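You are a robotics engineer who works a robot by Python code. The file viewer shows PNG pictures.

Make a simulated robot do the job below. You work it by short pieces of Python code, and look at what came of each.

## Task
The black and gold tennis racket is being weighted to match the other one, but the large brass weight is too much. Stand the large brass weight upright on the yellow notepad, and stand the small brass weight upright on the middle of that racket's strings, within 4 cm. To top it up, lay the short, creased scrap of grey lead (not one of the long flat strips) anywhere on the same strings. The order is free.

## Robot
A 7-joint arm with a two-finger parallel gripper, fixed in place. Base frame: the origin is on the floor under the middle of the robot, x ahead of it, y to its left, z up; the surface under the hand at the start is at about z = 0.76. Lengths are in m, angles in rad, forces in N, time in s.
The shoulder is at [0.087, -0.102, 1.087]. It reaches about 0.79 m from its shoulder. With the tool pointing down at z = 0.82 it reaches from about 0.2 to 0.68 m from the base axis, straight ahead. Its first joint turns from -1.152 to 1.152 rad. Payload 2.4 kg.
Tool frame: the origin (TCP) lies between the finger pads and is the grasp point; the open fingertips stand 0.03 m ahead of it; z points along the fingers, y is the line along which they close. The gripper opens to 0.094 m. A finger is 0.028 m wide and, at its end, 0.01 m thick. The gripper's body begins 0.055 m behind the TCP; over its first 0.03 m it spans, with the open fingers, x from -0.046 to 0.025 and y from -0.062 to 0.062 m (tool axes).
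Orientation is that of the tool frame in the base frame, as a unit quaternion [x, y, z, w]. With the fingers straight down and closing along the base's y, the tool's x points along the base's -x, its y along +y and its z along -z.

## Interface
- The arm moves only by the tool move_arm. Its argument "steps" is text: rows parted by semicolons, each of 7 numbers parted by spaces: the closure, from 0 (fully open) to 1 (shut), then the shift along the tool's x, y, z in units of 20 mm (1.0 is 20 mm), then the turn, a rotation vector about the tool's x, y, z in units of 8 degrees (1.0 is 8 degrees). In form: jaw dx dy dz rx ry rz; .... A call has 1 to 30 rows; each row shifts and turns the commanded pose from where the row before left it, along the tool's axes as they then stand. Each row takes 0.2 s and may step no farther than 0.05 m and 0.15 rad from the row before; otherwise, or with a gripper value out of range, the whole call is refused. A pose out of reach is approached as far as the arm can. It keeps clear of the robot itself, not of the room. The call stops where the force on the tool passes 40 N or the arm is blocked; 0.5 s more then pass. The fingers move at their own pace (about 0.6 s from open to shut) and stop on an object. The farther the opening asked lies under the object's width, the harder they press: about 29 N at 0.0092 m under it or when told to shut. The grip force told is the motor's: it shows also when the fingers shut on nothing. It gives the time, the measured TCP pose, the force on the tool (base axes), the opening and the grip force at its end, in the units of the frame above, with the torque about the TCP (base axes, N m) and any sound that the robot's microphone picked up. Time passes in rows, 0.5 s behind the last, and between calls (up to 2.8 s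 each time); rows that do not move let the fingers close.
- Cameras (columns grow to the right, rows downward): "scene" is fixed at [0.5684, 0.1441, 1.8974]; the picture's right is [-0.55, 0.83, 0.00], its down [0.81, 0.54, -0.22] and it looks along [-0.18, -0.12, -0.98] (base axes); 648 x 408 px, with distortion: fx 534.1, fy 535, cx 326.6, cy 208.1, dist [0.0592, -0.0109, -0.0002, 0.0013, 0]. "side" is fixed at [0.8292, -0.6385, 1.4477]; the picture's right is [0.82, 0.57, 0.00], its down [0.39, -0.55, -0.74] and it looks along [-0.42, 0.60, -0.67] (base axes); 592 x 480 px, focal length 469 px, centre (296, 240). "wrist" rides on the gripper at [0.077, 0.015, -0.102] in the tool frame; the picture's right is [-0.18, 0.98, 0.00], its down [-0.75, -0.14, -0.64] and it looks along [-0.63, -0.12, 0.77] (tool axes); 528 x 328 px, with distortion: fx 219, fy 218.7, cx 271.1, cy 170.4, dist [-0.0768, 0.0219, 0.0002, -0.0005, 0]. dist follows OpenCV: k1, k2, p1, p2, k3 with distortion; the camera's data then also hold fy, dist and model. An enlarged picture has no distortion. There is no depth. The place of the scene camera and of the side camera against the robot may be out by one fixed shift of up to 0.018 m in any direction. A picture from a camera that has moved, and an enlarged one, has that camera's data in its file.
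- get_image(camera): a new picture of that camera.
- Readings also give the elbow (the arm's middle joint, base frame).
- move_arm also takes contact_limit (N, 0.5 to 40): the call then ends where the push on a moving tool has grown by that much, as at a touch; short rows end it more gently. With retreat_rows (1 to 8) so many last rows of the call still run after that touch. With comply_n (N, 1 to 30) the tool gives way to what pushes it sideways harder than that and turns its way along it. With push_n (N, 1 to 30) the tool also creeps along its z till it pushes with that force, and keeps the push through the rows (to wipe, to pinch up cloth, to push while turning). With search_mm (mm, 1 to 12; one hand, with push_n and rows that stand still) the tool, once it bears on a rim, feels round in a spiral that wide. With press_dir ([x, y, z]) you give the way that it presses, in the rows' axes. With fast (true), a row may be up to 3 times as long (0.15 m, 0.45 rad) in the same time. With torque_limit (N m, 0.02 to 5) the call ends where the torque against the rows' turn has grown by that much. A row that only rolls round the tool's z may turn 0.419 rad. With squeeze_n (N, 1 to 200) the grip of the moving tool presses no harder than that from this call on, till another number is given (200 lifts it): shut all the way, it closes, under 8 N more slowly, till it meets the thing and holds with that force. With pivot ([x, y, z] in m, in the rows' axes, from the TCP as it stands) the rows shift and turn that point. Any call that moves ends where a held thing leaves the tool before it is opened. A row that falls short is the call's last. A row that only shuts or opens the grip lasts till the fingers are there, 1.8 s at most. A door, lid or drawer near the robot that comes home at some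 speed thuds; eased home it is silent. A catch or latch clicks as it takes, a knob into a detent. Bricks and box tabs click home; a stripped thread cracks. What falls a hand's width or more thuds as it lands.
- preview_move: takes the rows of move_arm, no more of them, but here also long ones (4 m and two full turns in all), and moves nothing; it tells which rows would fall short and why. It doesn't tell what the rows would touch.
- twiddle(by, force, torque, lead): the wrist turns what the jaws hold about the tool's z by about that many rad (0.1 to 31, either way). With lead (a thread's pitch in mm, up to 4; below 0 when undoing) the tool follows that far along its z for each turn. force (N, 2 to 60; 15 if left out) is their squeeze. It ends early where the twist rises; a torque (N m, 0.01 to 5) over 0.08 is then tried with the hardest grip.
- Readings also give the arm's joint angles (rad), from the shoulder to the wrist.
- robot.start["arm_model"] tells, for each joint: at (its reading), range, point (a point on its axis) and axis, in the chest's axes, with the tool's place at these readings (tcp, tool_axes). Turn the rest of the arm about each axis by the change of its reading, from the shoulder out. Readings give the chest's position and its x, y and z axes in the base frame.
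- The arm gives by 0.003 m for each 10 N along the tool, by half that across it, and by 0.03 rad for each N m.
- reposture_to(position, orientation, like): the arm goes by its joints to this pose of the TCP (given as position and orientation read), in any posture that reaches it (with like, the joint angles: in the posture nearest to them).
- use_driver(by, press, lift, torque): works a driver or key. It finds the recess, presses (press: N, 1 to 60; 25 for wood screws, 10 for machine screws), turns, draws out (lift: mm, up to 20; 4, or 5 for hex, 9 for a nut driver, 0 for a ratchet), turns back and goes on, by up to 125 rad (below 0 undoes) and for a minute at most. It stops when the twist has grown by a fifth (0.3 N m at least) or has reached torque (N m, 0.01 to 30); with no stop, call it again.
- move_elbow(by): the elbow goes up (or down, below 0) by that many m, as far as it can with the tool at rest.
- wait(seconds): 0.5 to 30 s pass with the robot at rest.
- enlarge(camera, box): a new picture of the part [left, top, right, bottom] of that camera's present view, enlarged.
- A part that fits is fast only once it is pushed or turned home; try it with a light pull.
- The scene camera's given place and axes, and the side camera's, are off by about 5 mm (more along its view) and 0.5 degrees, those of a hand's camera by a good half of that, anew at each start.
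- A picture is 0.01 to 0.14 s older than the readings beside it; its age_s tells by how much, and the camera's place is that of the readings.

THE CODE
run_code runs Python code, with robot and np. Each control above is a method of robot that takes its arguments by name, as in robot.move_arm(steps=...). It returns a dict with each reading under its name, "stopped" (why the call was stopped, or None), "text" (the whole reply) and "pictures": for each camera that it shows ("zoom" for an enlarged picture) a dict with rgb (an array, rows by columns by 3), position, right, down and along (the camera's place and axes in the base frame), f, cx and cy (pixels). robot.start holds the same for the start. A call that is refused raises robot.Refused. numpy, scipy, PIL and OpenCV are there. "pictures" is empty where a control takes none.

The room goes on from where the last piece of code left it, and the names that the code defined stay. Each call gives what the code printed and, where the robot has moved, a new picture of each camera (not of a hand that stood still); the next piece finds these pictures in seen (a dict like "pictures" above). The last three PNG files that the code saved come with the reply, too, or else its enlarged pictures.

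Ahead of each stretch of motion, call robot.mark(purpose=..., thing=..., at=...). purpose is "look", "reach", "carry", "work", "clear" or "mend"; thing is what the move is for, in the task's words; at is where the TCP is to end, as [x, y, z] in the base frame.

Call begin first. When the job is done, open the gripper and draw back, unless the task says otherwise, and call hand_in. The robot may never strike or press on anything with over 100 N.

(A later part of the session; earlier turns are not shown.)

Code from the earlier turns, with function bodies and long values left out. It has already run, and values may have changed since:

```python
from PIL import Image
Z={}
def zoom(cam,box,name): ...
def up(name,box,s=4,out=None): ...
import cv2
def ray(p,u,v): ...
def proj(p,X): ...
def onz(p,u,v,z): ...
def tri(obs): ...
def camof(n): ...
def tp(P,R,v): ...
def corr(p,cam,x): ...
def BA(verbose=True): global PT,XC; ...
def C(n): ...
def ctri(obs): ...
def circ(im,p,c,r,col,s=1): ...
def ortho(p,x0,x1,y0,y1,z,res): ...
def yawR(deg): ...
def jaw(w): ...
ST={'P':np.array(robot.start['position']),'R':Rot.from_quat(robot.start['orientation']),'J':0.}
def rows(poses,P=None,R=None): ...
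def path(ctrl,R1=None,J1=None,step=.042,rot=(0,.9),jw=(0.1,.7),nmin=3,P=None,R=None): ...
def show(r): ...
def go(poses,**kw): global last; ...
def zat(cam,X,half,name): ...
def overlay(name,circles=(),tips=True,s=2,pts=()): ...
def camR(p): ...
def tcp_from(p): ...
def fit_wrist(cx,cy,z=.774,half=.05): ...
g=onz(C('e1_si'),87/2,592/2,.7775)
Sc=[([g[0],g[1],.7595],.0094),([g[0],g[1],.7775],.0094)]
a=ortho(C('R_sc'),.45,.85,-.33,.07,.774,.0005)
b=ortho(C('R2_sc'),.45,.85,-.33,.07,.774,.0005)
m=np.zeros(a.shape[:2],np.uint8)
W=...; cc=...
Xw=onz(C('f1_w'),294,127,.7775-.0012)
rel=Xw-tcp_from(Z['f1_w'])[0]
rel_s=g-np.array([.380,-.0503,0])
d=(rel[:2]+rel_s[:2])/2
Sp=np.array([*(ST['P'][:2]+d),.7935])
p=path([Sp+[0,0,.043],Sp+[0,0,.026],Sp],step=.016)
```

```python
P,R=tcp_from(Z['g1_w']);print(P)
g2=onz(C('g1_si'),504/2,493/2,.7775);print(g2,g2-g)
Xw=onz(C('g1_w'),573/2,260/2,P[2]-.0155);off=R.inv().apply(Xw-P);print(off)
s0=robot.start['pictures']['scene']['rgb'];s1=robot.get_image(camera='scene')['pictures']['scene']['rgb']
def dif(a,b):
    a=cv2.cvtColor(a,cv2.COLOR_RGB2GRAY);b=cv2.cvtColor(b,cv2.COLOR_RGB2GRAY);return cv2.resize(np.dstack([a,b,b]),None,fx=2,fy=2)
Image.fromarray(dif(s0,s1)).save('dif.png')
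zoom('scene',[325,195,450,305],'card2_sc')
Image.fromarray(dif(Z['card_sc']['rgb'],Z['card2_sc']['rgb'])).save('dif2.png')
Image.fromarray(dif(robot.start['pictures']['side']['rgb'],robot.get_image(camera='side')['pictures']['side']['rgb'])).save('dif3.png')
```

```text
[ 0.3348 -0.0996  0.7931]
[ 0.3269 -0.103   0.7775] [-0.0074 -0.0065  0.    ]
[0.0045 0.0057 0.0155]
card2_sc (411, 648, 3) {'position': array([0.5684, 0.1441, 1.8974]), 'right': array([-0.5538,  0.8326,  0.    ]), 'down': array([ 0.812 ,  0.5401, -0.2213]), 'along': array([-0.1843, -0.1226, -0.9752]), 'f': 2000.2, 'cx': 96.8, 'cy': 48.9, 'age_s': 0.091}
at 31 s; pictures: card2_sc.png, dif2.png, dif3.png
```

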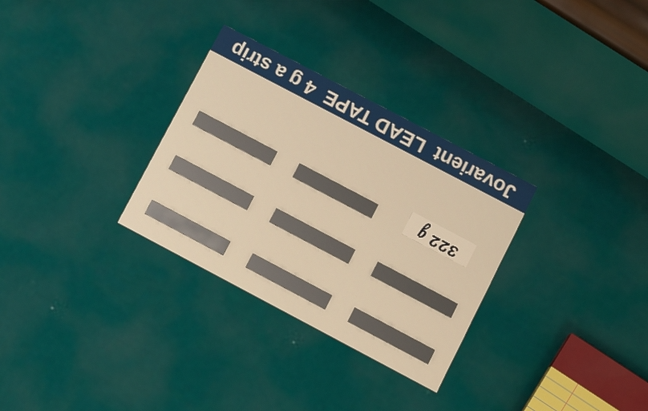

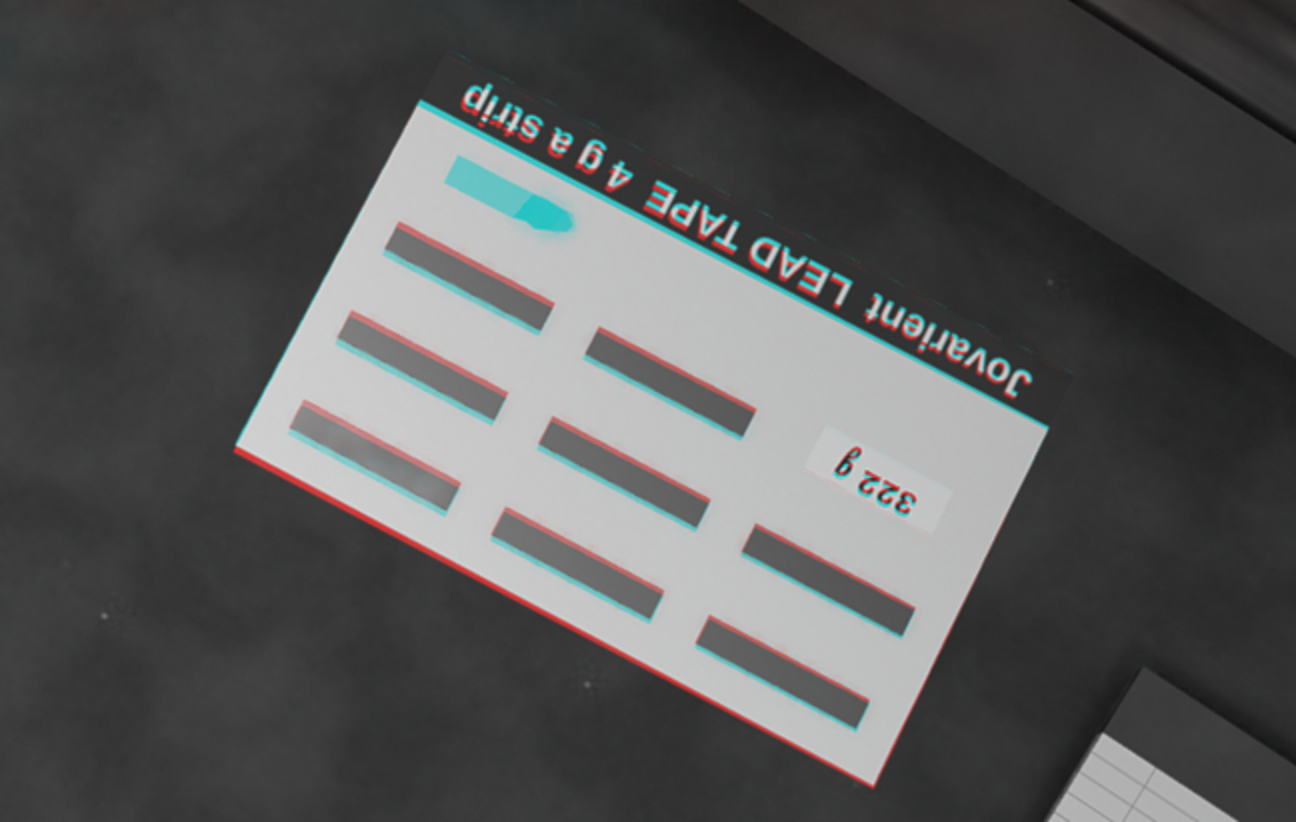

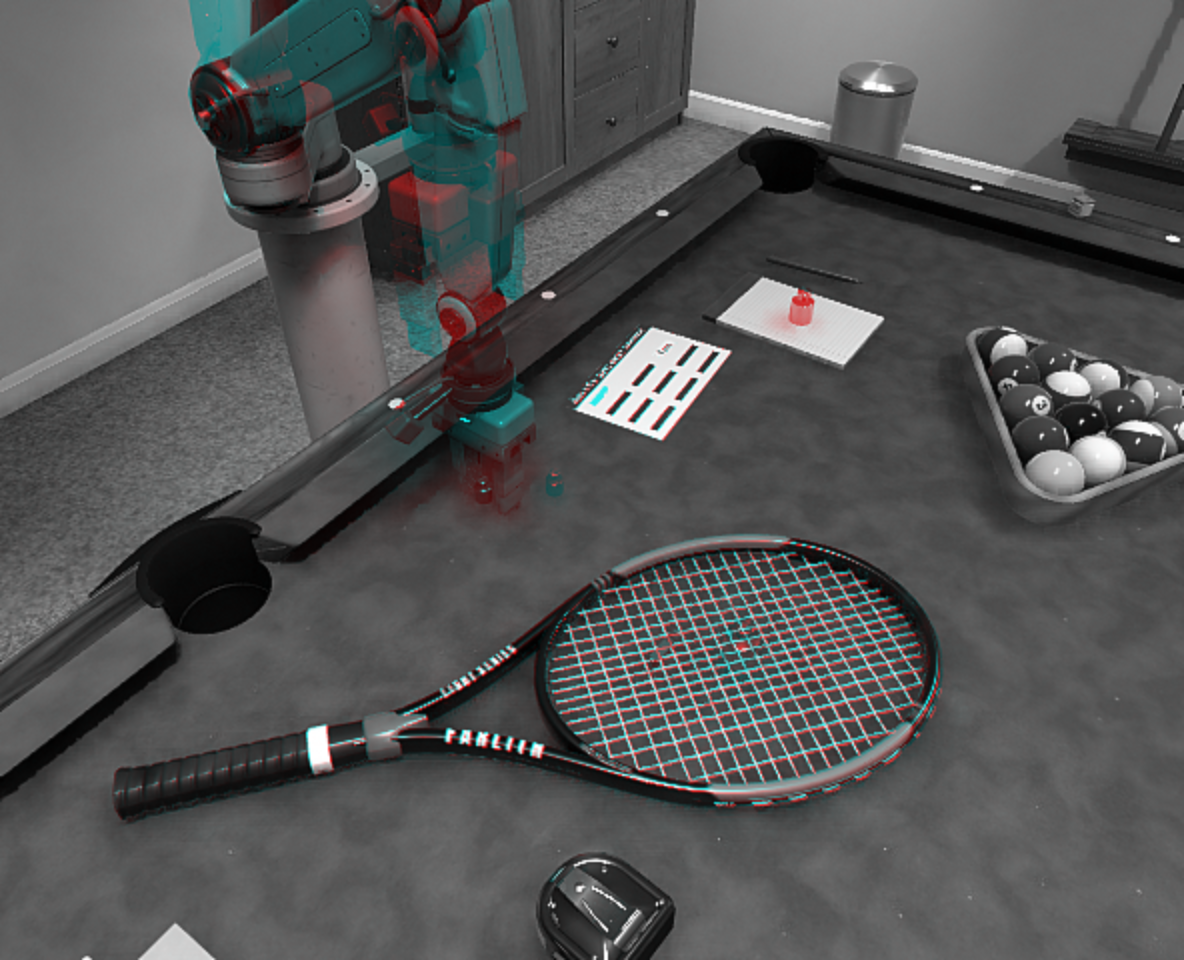

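```python
old=Z['g1_w']['rgb'].copy()
zat('wrist',g,70,'g2_w')
def cen(a):
    a=a.astype(int);m=(a[...,0]>a[...,2]+40);ys,xs=np.nonzero(m);return np.array([xs.mean(),ys.mean()])
dd=cen(Z['g2_w']['rgb'])-cen(old);print(dd,Z['g2_w']['cx'],Z['g1_w']['cx'])
if np.linalg.norm(dd)<4:
    tg=ST['P']+ST['R'].apply([.0045,.0057,-.0005])
    robot.mark(purpose='reach',thing='small brass weight',at=tg.tolist())
    p=path([tg],None,jaw(.032),nmin=2,jw=(0,1))+[(tg,ST['R'],1.)]
    r=go(p,squeeze_n=12)
    zat('wrist',g2,70,'g3_w');zat('side',g2,30,'g3_si')
    P,R=tcp_from(Z['g3_w']);print(P)
zat('scene',[.63,-.14,.774],60,'str2_sc')
a=ortho(C('str2_sc'),.55,.70,-.22,-.04,.774,.0002)
cv2.circle(a,(int((-.1431+.22)/.0002),int((.6411-.55)/.0002)),47,(255,255,0),1)
Image.fromarray(a).save('str2_sc.png')
```

```text
[-0.8327  0.3193] 268.1 268.1
t 32.6 pos [ 0.3272 -0.1035  0.7942] rpy [-0.16 -0.33 87.89] F [0.6, -0.4, -0.7] T [-0.01, 0.0, -0.01] w 0.0181 g 9.9 stopped None q [0.876, -0.876, 0.974, 2.323, -0.017, -0.159, -1.517]
  aim [ 0.3261 -0.1022  0.794 ] rows 3
[ 0.329  -0.1029  0.7935]
at 33 s; pictures: scene, wrist, side, g3_w.png, g3_si.png, str2_sc.png
```

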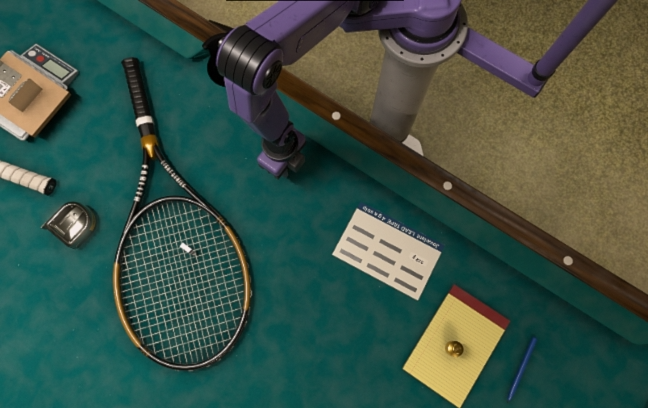

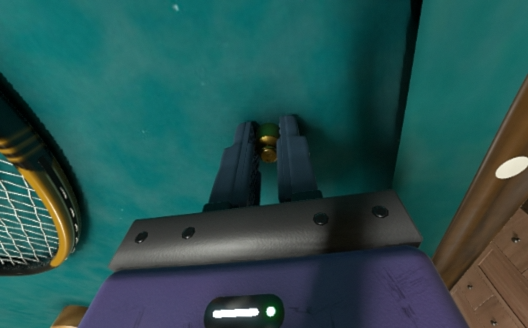

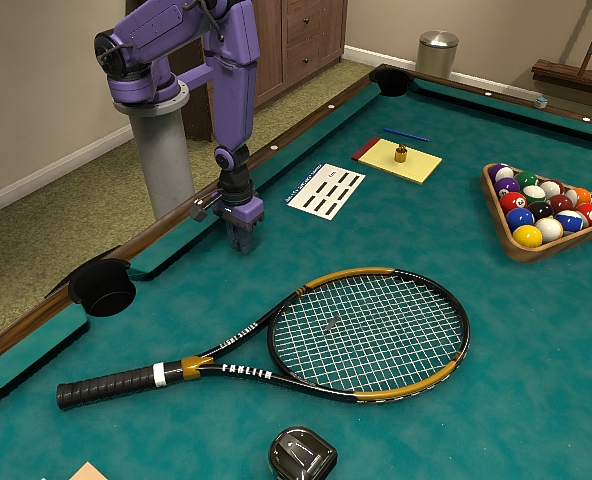

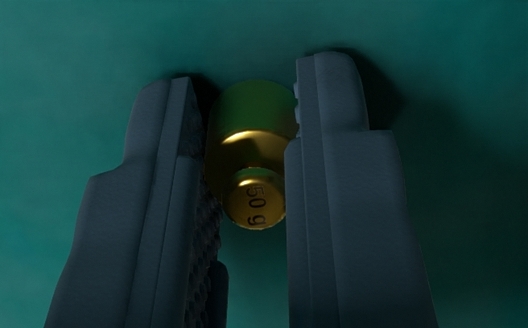

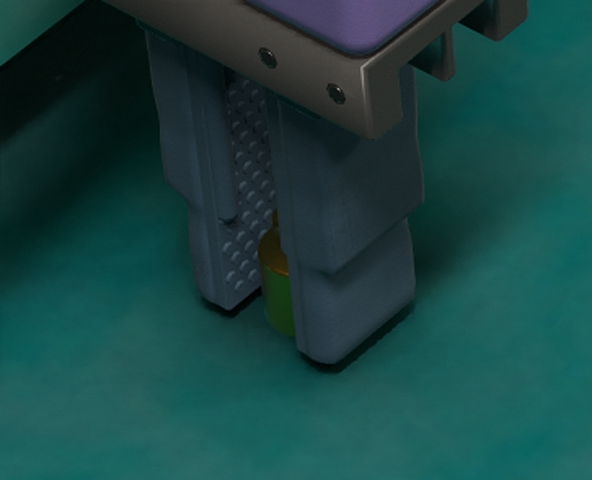

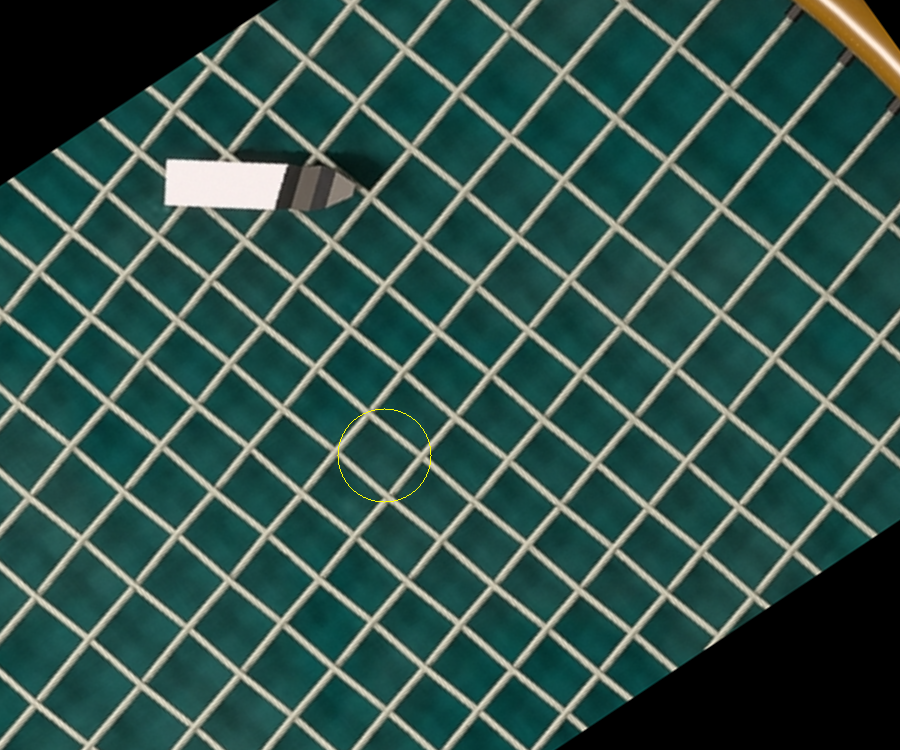

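```python
Mp=np.array([.6424,-.142,.808])
robot.mark(purpose='carry',thing='small brass weight',at=Mp.tolist())
p=path([ST['P']+[0,0,.04],ST['P']+[.008,0,.075],Mp+[-.01,0,.062],Mp+[0,0,.04],Mp+[0,0,.009]],yawR(88),step=.038)
print(robot.preview_move(steps=rows(p))['text'])
r=go(p)
Z['R0_sc']=Z['R_sc'];Z['R_sc']=Z['R2_sc']
q,x=fit_wrist(.645,-.16,half=.045)
P=np.array(r['position'])
zat('wrist',P+[0,0,-.03],70,'h1_w')
zat('side',P+[0,0,-.03],30,'h1_si');overlay('h1_si',[([.6408,-.1438,.7748],.0094),([.6408,-.1438,.7838],.0094),([.6408,-.1438,.802],.0094)],tips=False)
```

```text
every row is in reach
t 35.9 pos [ 0.6413 -0.1434  0.8177] rpy [-0.16 -0.33 87.89] F [1.0, 0.3, -1.3] T [0.01, 0.01, 0.0] w 0.0181 g 9.9 stopped None q [0.48, -0.323, 1.393, 0.778, 0.003, 0.967, -1.693]
  aim [ 0.6424 -0.142   0.817 ] rows 14
fit [-3.7151 -1.6188  2.3199 -0.3631] -0.7717985450314273 tcp [ 0.6391 -0.1459  0.8184]
at 36 s; pictures: scene, wrist, side, h1_w.png, h1_si.png
```

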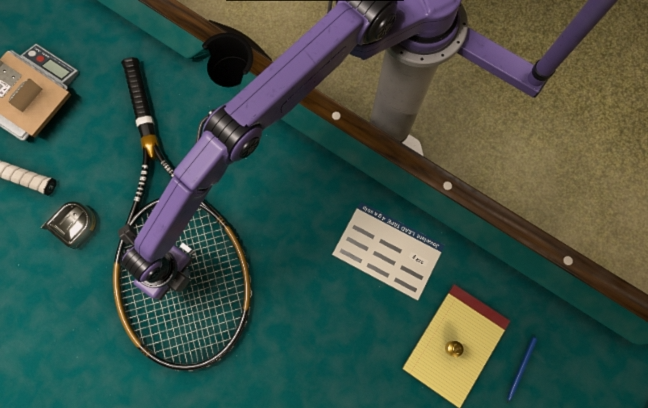

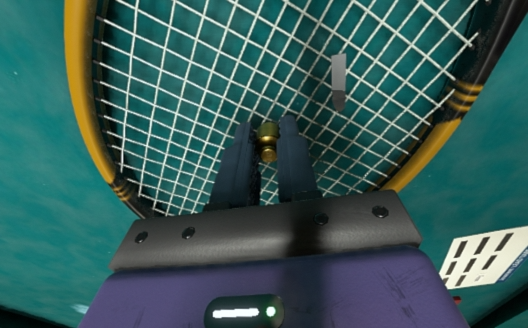

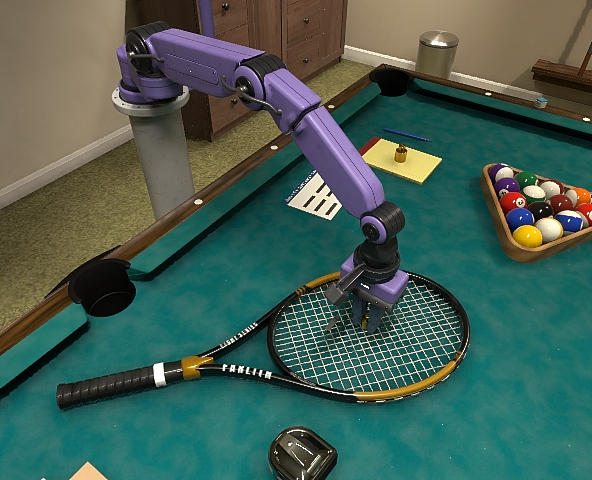

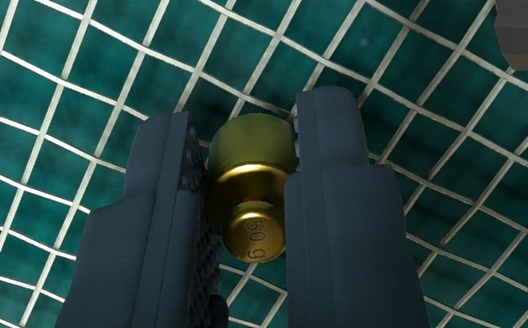

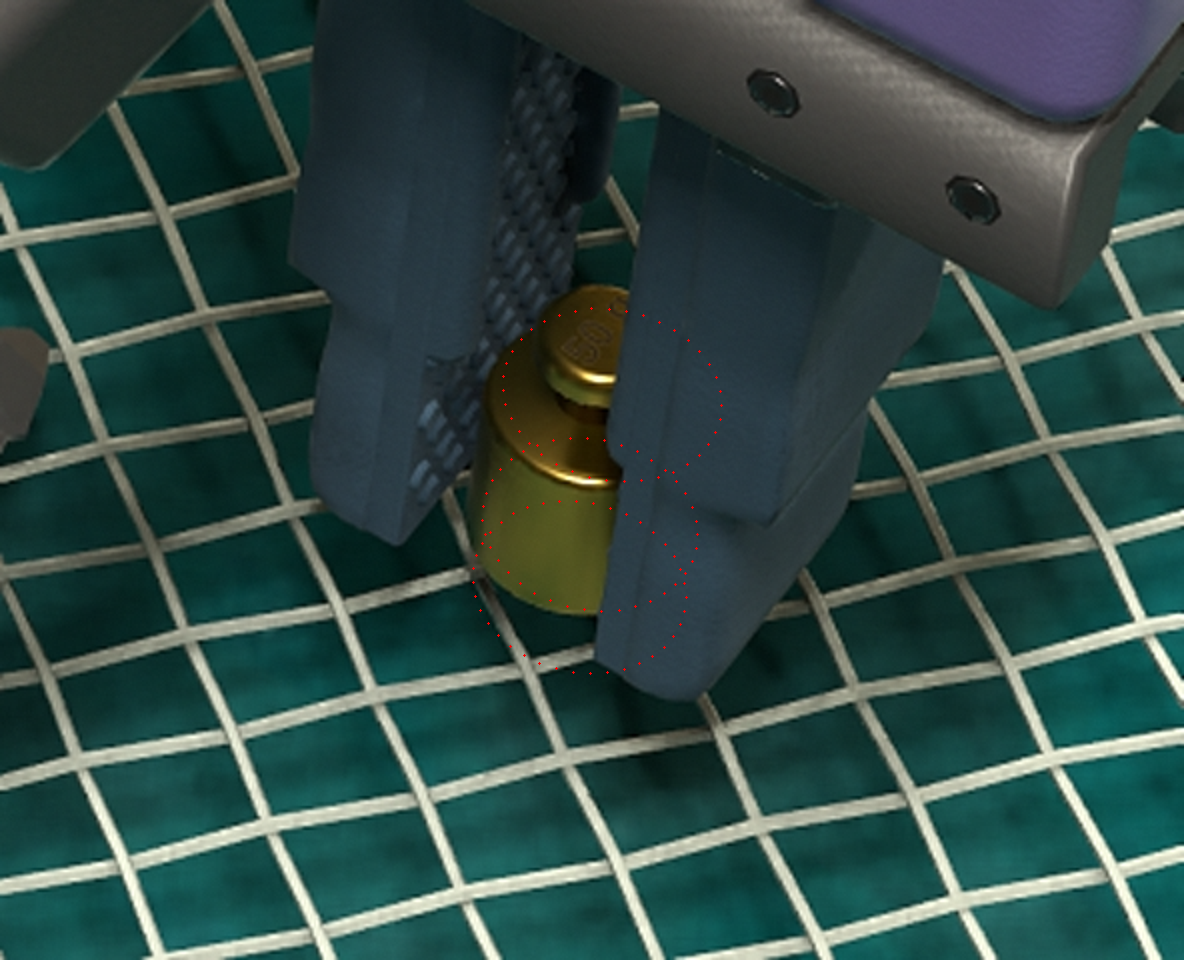

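```python
b=ST['P'].copy();Rk=ST['R']
p=[(b+np.array([.001,.0012,0])*min(1,i/2)+[0,0,-dz],Rk,1.) for i,dz in enumerate([.0025,.005,.007,.0085,.0097,.0109,.012,.013],1)]
r=go(p,contact_limit=2.0)
if r['stopped']: ST['P']=np.array([*p[-1][0][:2],r['position'][2]]);ST['R']=Rk
P=np.array(r['position'])
zat('wrist',P+[0,0,-.03],70,'h2_w')
zat('side',P+[0,0,-.03],30,'h2_si');overlay('h2_si',[([.6408,-.1438,.7748],.0094),([.6408,-.1438,.793],.0094)],tips=False)
```

```text
t 37.6 pos [ 0.6439 -0.1419  0.8091] rpy [-0.16 -0.33 87.89] F [-0.3, -0.3, -0.2] T [-0.01, -0.02, -0.01] w 0.0181 g 9.8 stopped stopped in row 6: the force on the tool changed by as much as was asked; the commanded pose now lies on the row's line, as far along as the tool got q [0.464, -0.309, 1.428, 0.74, 0.003, 0.972, -1.693]
  aim [ 0.6434 -0.1408  0.804 ] rows 8
at 38 s; pictures: scene, wrist, side, h2_w.png, h2_si.png
```

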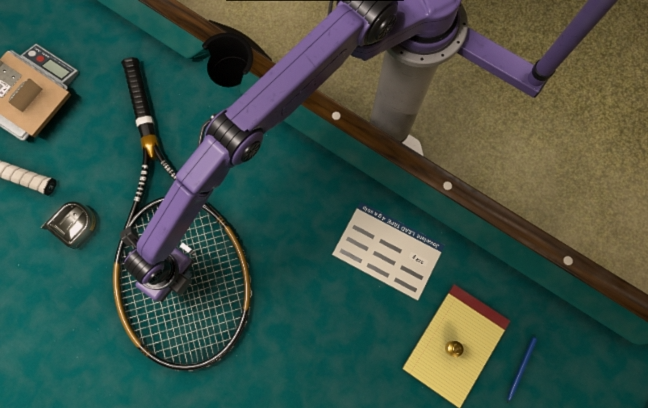

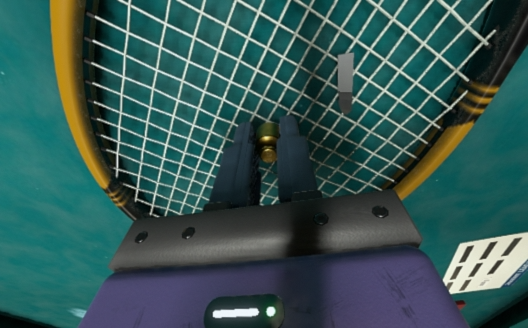

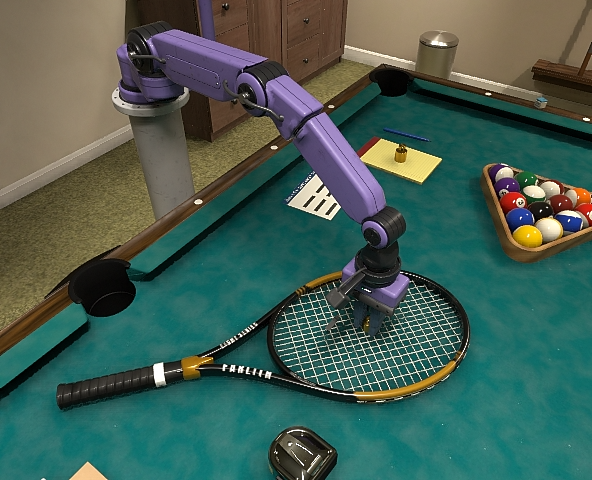

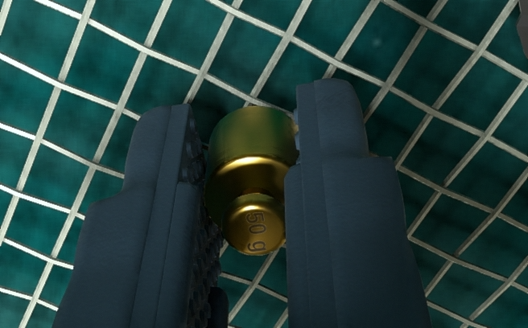

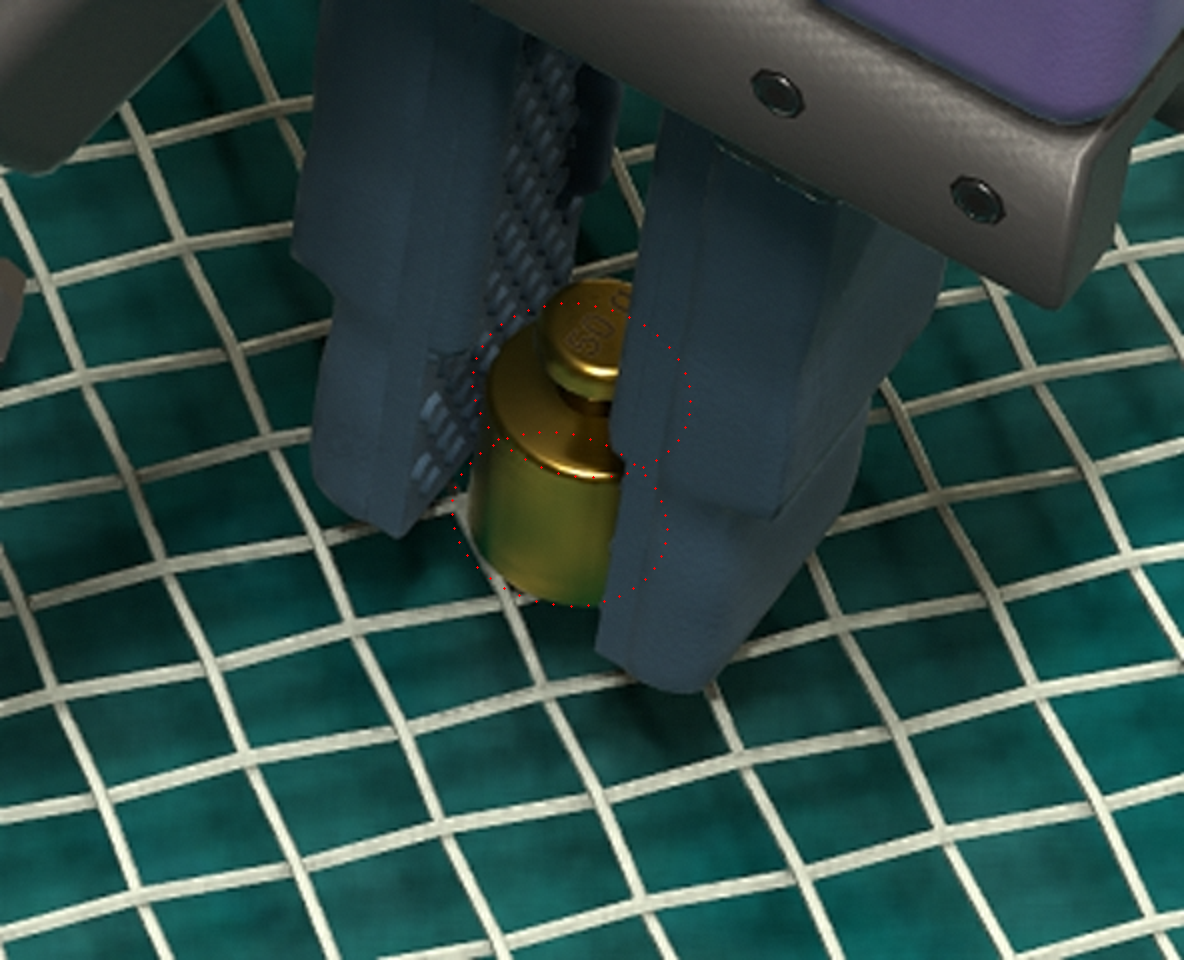

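```python
E=np.array([.50,-.07,.98])
robot.mark(purpose='clear',thing='small brass weight',at=E.tolist())
ST['J']=jaw(.036)
p=[(ST['P'].copy(),ST['R'],jaw(.036))]+path([ST['P']+[0,0,.04],ST['P']+[0,0,.10],E],None,0.,jw=(.25,.85),step=.036)
print(robot.preview_move(steps=rows(p))['text'])
r=go(p)
zat('side',[.625,-.15,.78],45,'k1_si')
zoom('scene',[100,185,265,380],'R3_sc')
zat('side',[.45,.39,.78],50,'k2_si')
```

```text
every row is in reach
t 40.6 pos [ 0.5003 -0.0708  0.9783] rpy [-0.16 -0.   87.89] F [-0.6, -0.1, -0.5] T [0.03, 0.0, -0.02] w 0.0939 g 0.0 stopped None q [0.616, -0.632, 0.586, 1.775, 0.0, 0.78, -1.518]
  aim [ 0.5  -0.07  0.98] rows 11
R3_sc (411, 648, 3) {'position': array([0.5684, 0.1441, 1.8974]), 'right': array([-0.5538,  0.8326,  0.    ]), 'down': array([ 0.812 ,  0.5401, -0.2213]), 'along': array([-0.1843, -0.1226, -0.9752]), 'f': 1132.9, 'cx': 627.2, 'cy': 48.8, 'age_s': 0.067}
at 41 s; pictures: scene, wrist, side, k1_si.png, R3_sc.png, k2_si.png
```

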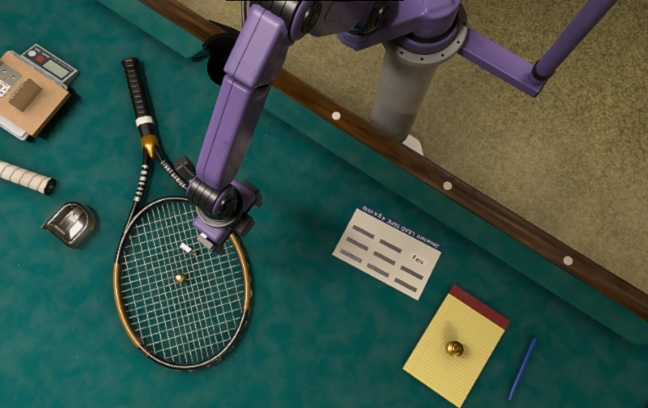

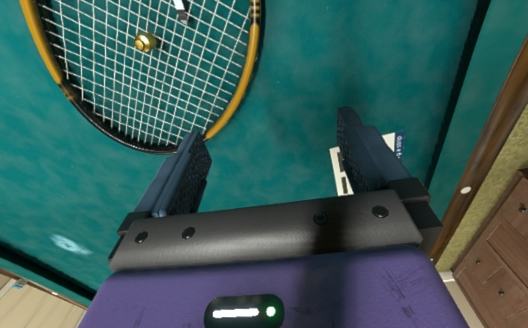

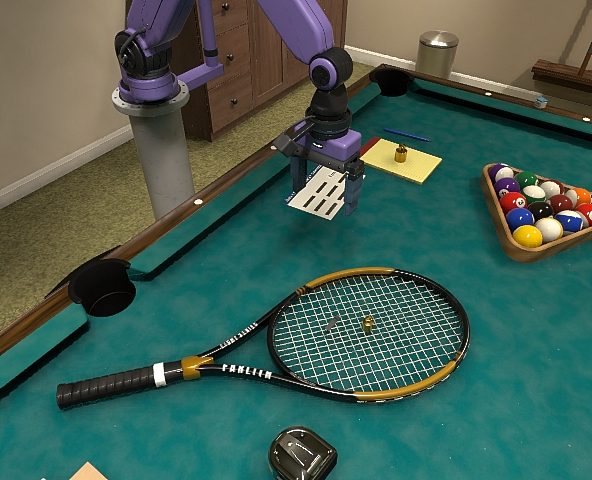

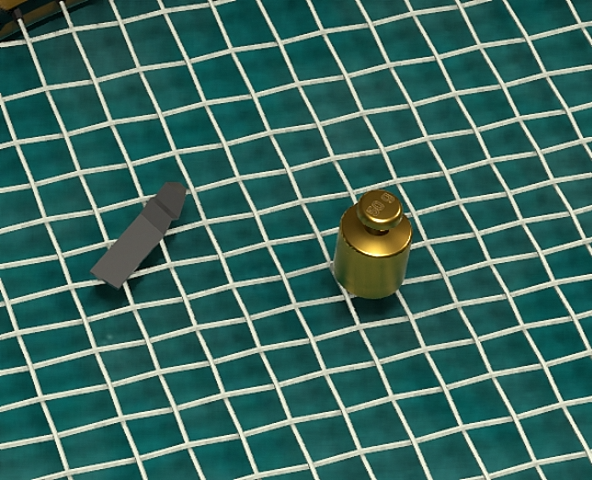

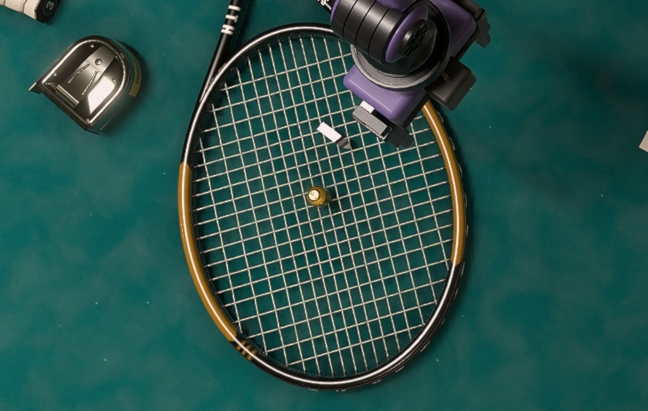

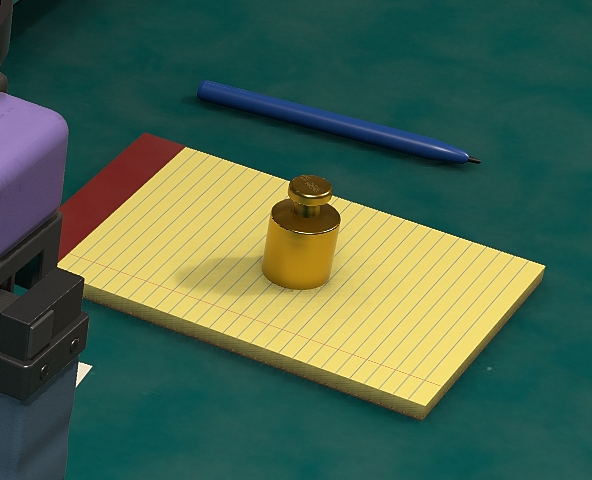

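```python
top,e=ctri([('R3_sc',314,195),('k1_si',381,204)]);print(top,e)
rim=[(305,27),(187,165),(185,215),(200,285),(240,347),(290,378),(335,386),(400,358),(440,310),(459,250),(455,180),(435,125),(230,62),(200,115)]
pts=np.array([onz(C('R3_sc'),u,v,.785)[:2] for u,v in rim])*1000
el=cv2.fitEllipse(pts.astype(np.float32));print(el,'dist mm',np.linalg.norm(np.array(el[0])-top[:2]*1000))
old=Z['k1_si']['rgb'].copy();zat('side',[.625,-.15,.78],45,'k3_si');print(cen(Z['k3_si']['rgb'])-cen(old))
Image.fromarray(dif(s0,robot.get_image(camera='scene')['pictures']['scene']['rgb'])).save('dif.png')
```

```text
[ 0.6419 -0.1426  0.8017] [0.1, 0.1]
((644.2833862304688, -138.32260131835938), (257.7818908691406, 346.5831604003906), 138.6539306640625) dist mm 4.8933169857242795
[-0.1417 -0.1233]
at 41 s; pictures: k3_si.png, dif.png
```

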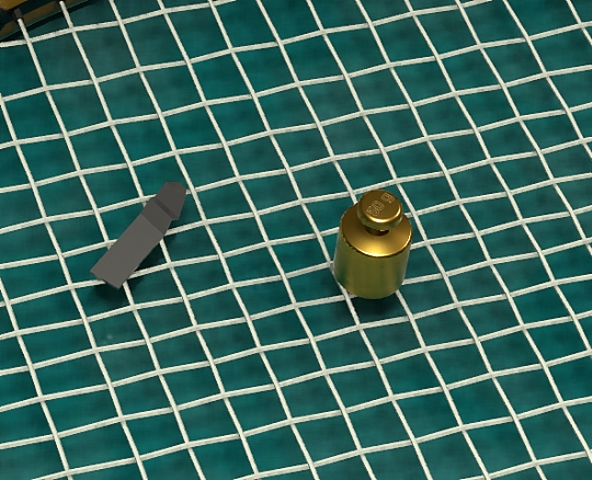

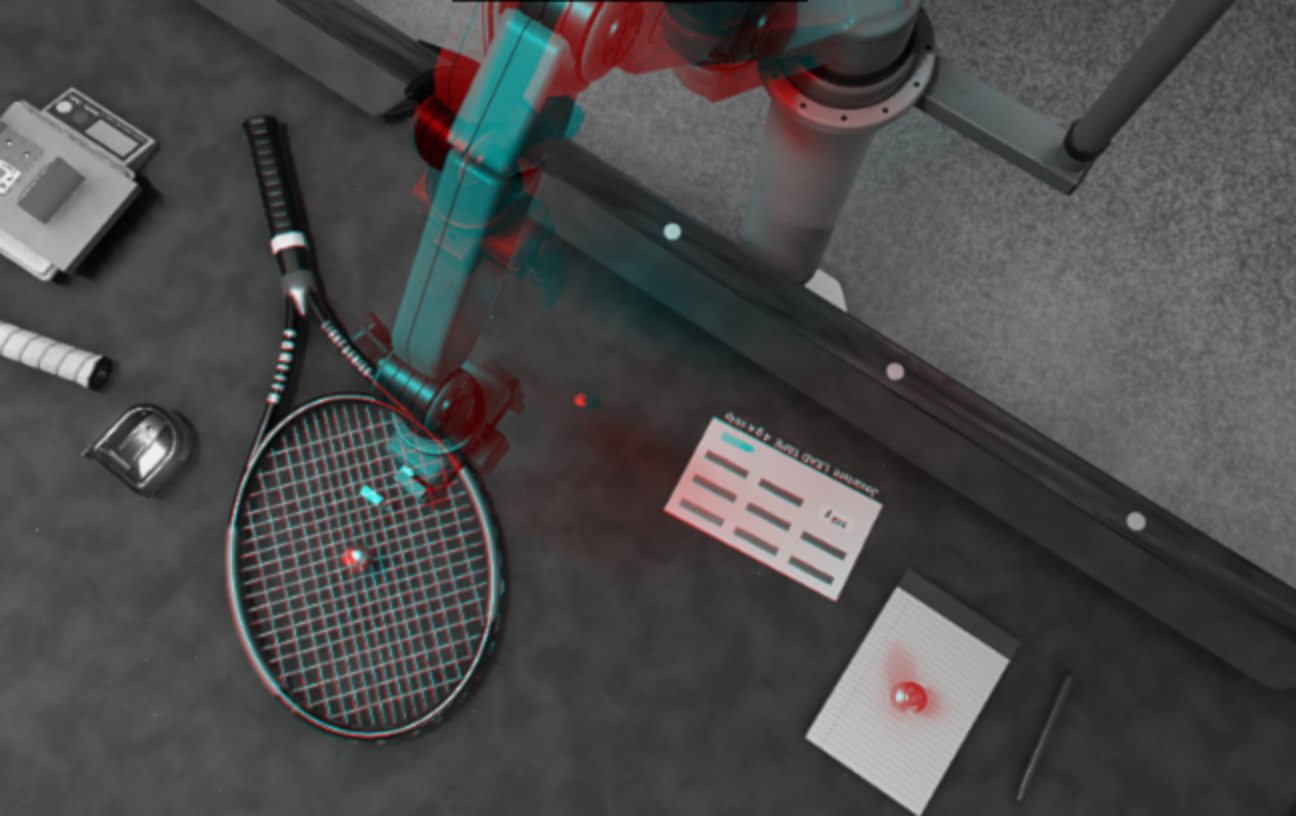

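Request:
hand_in()

```text
Handed in.
```

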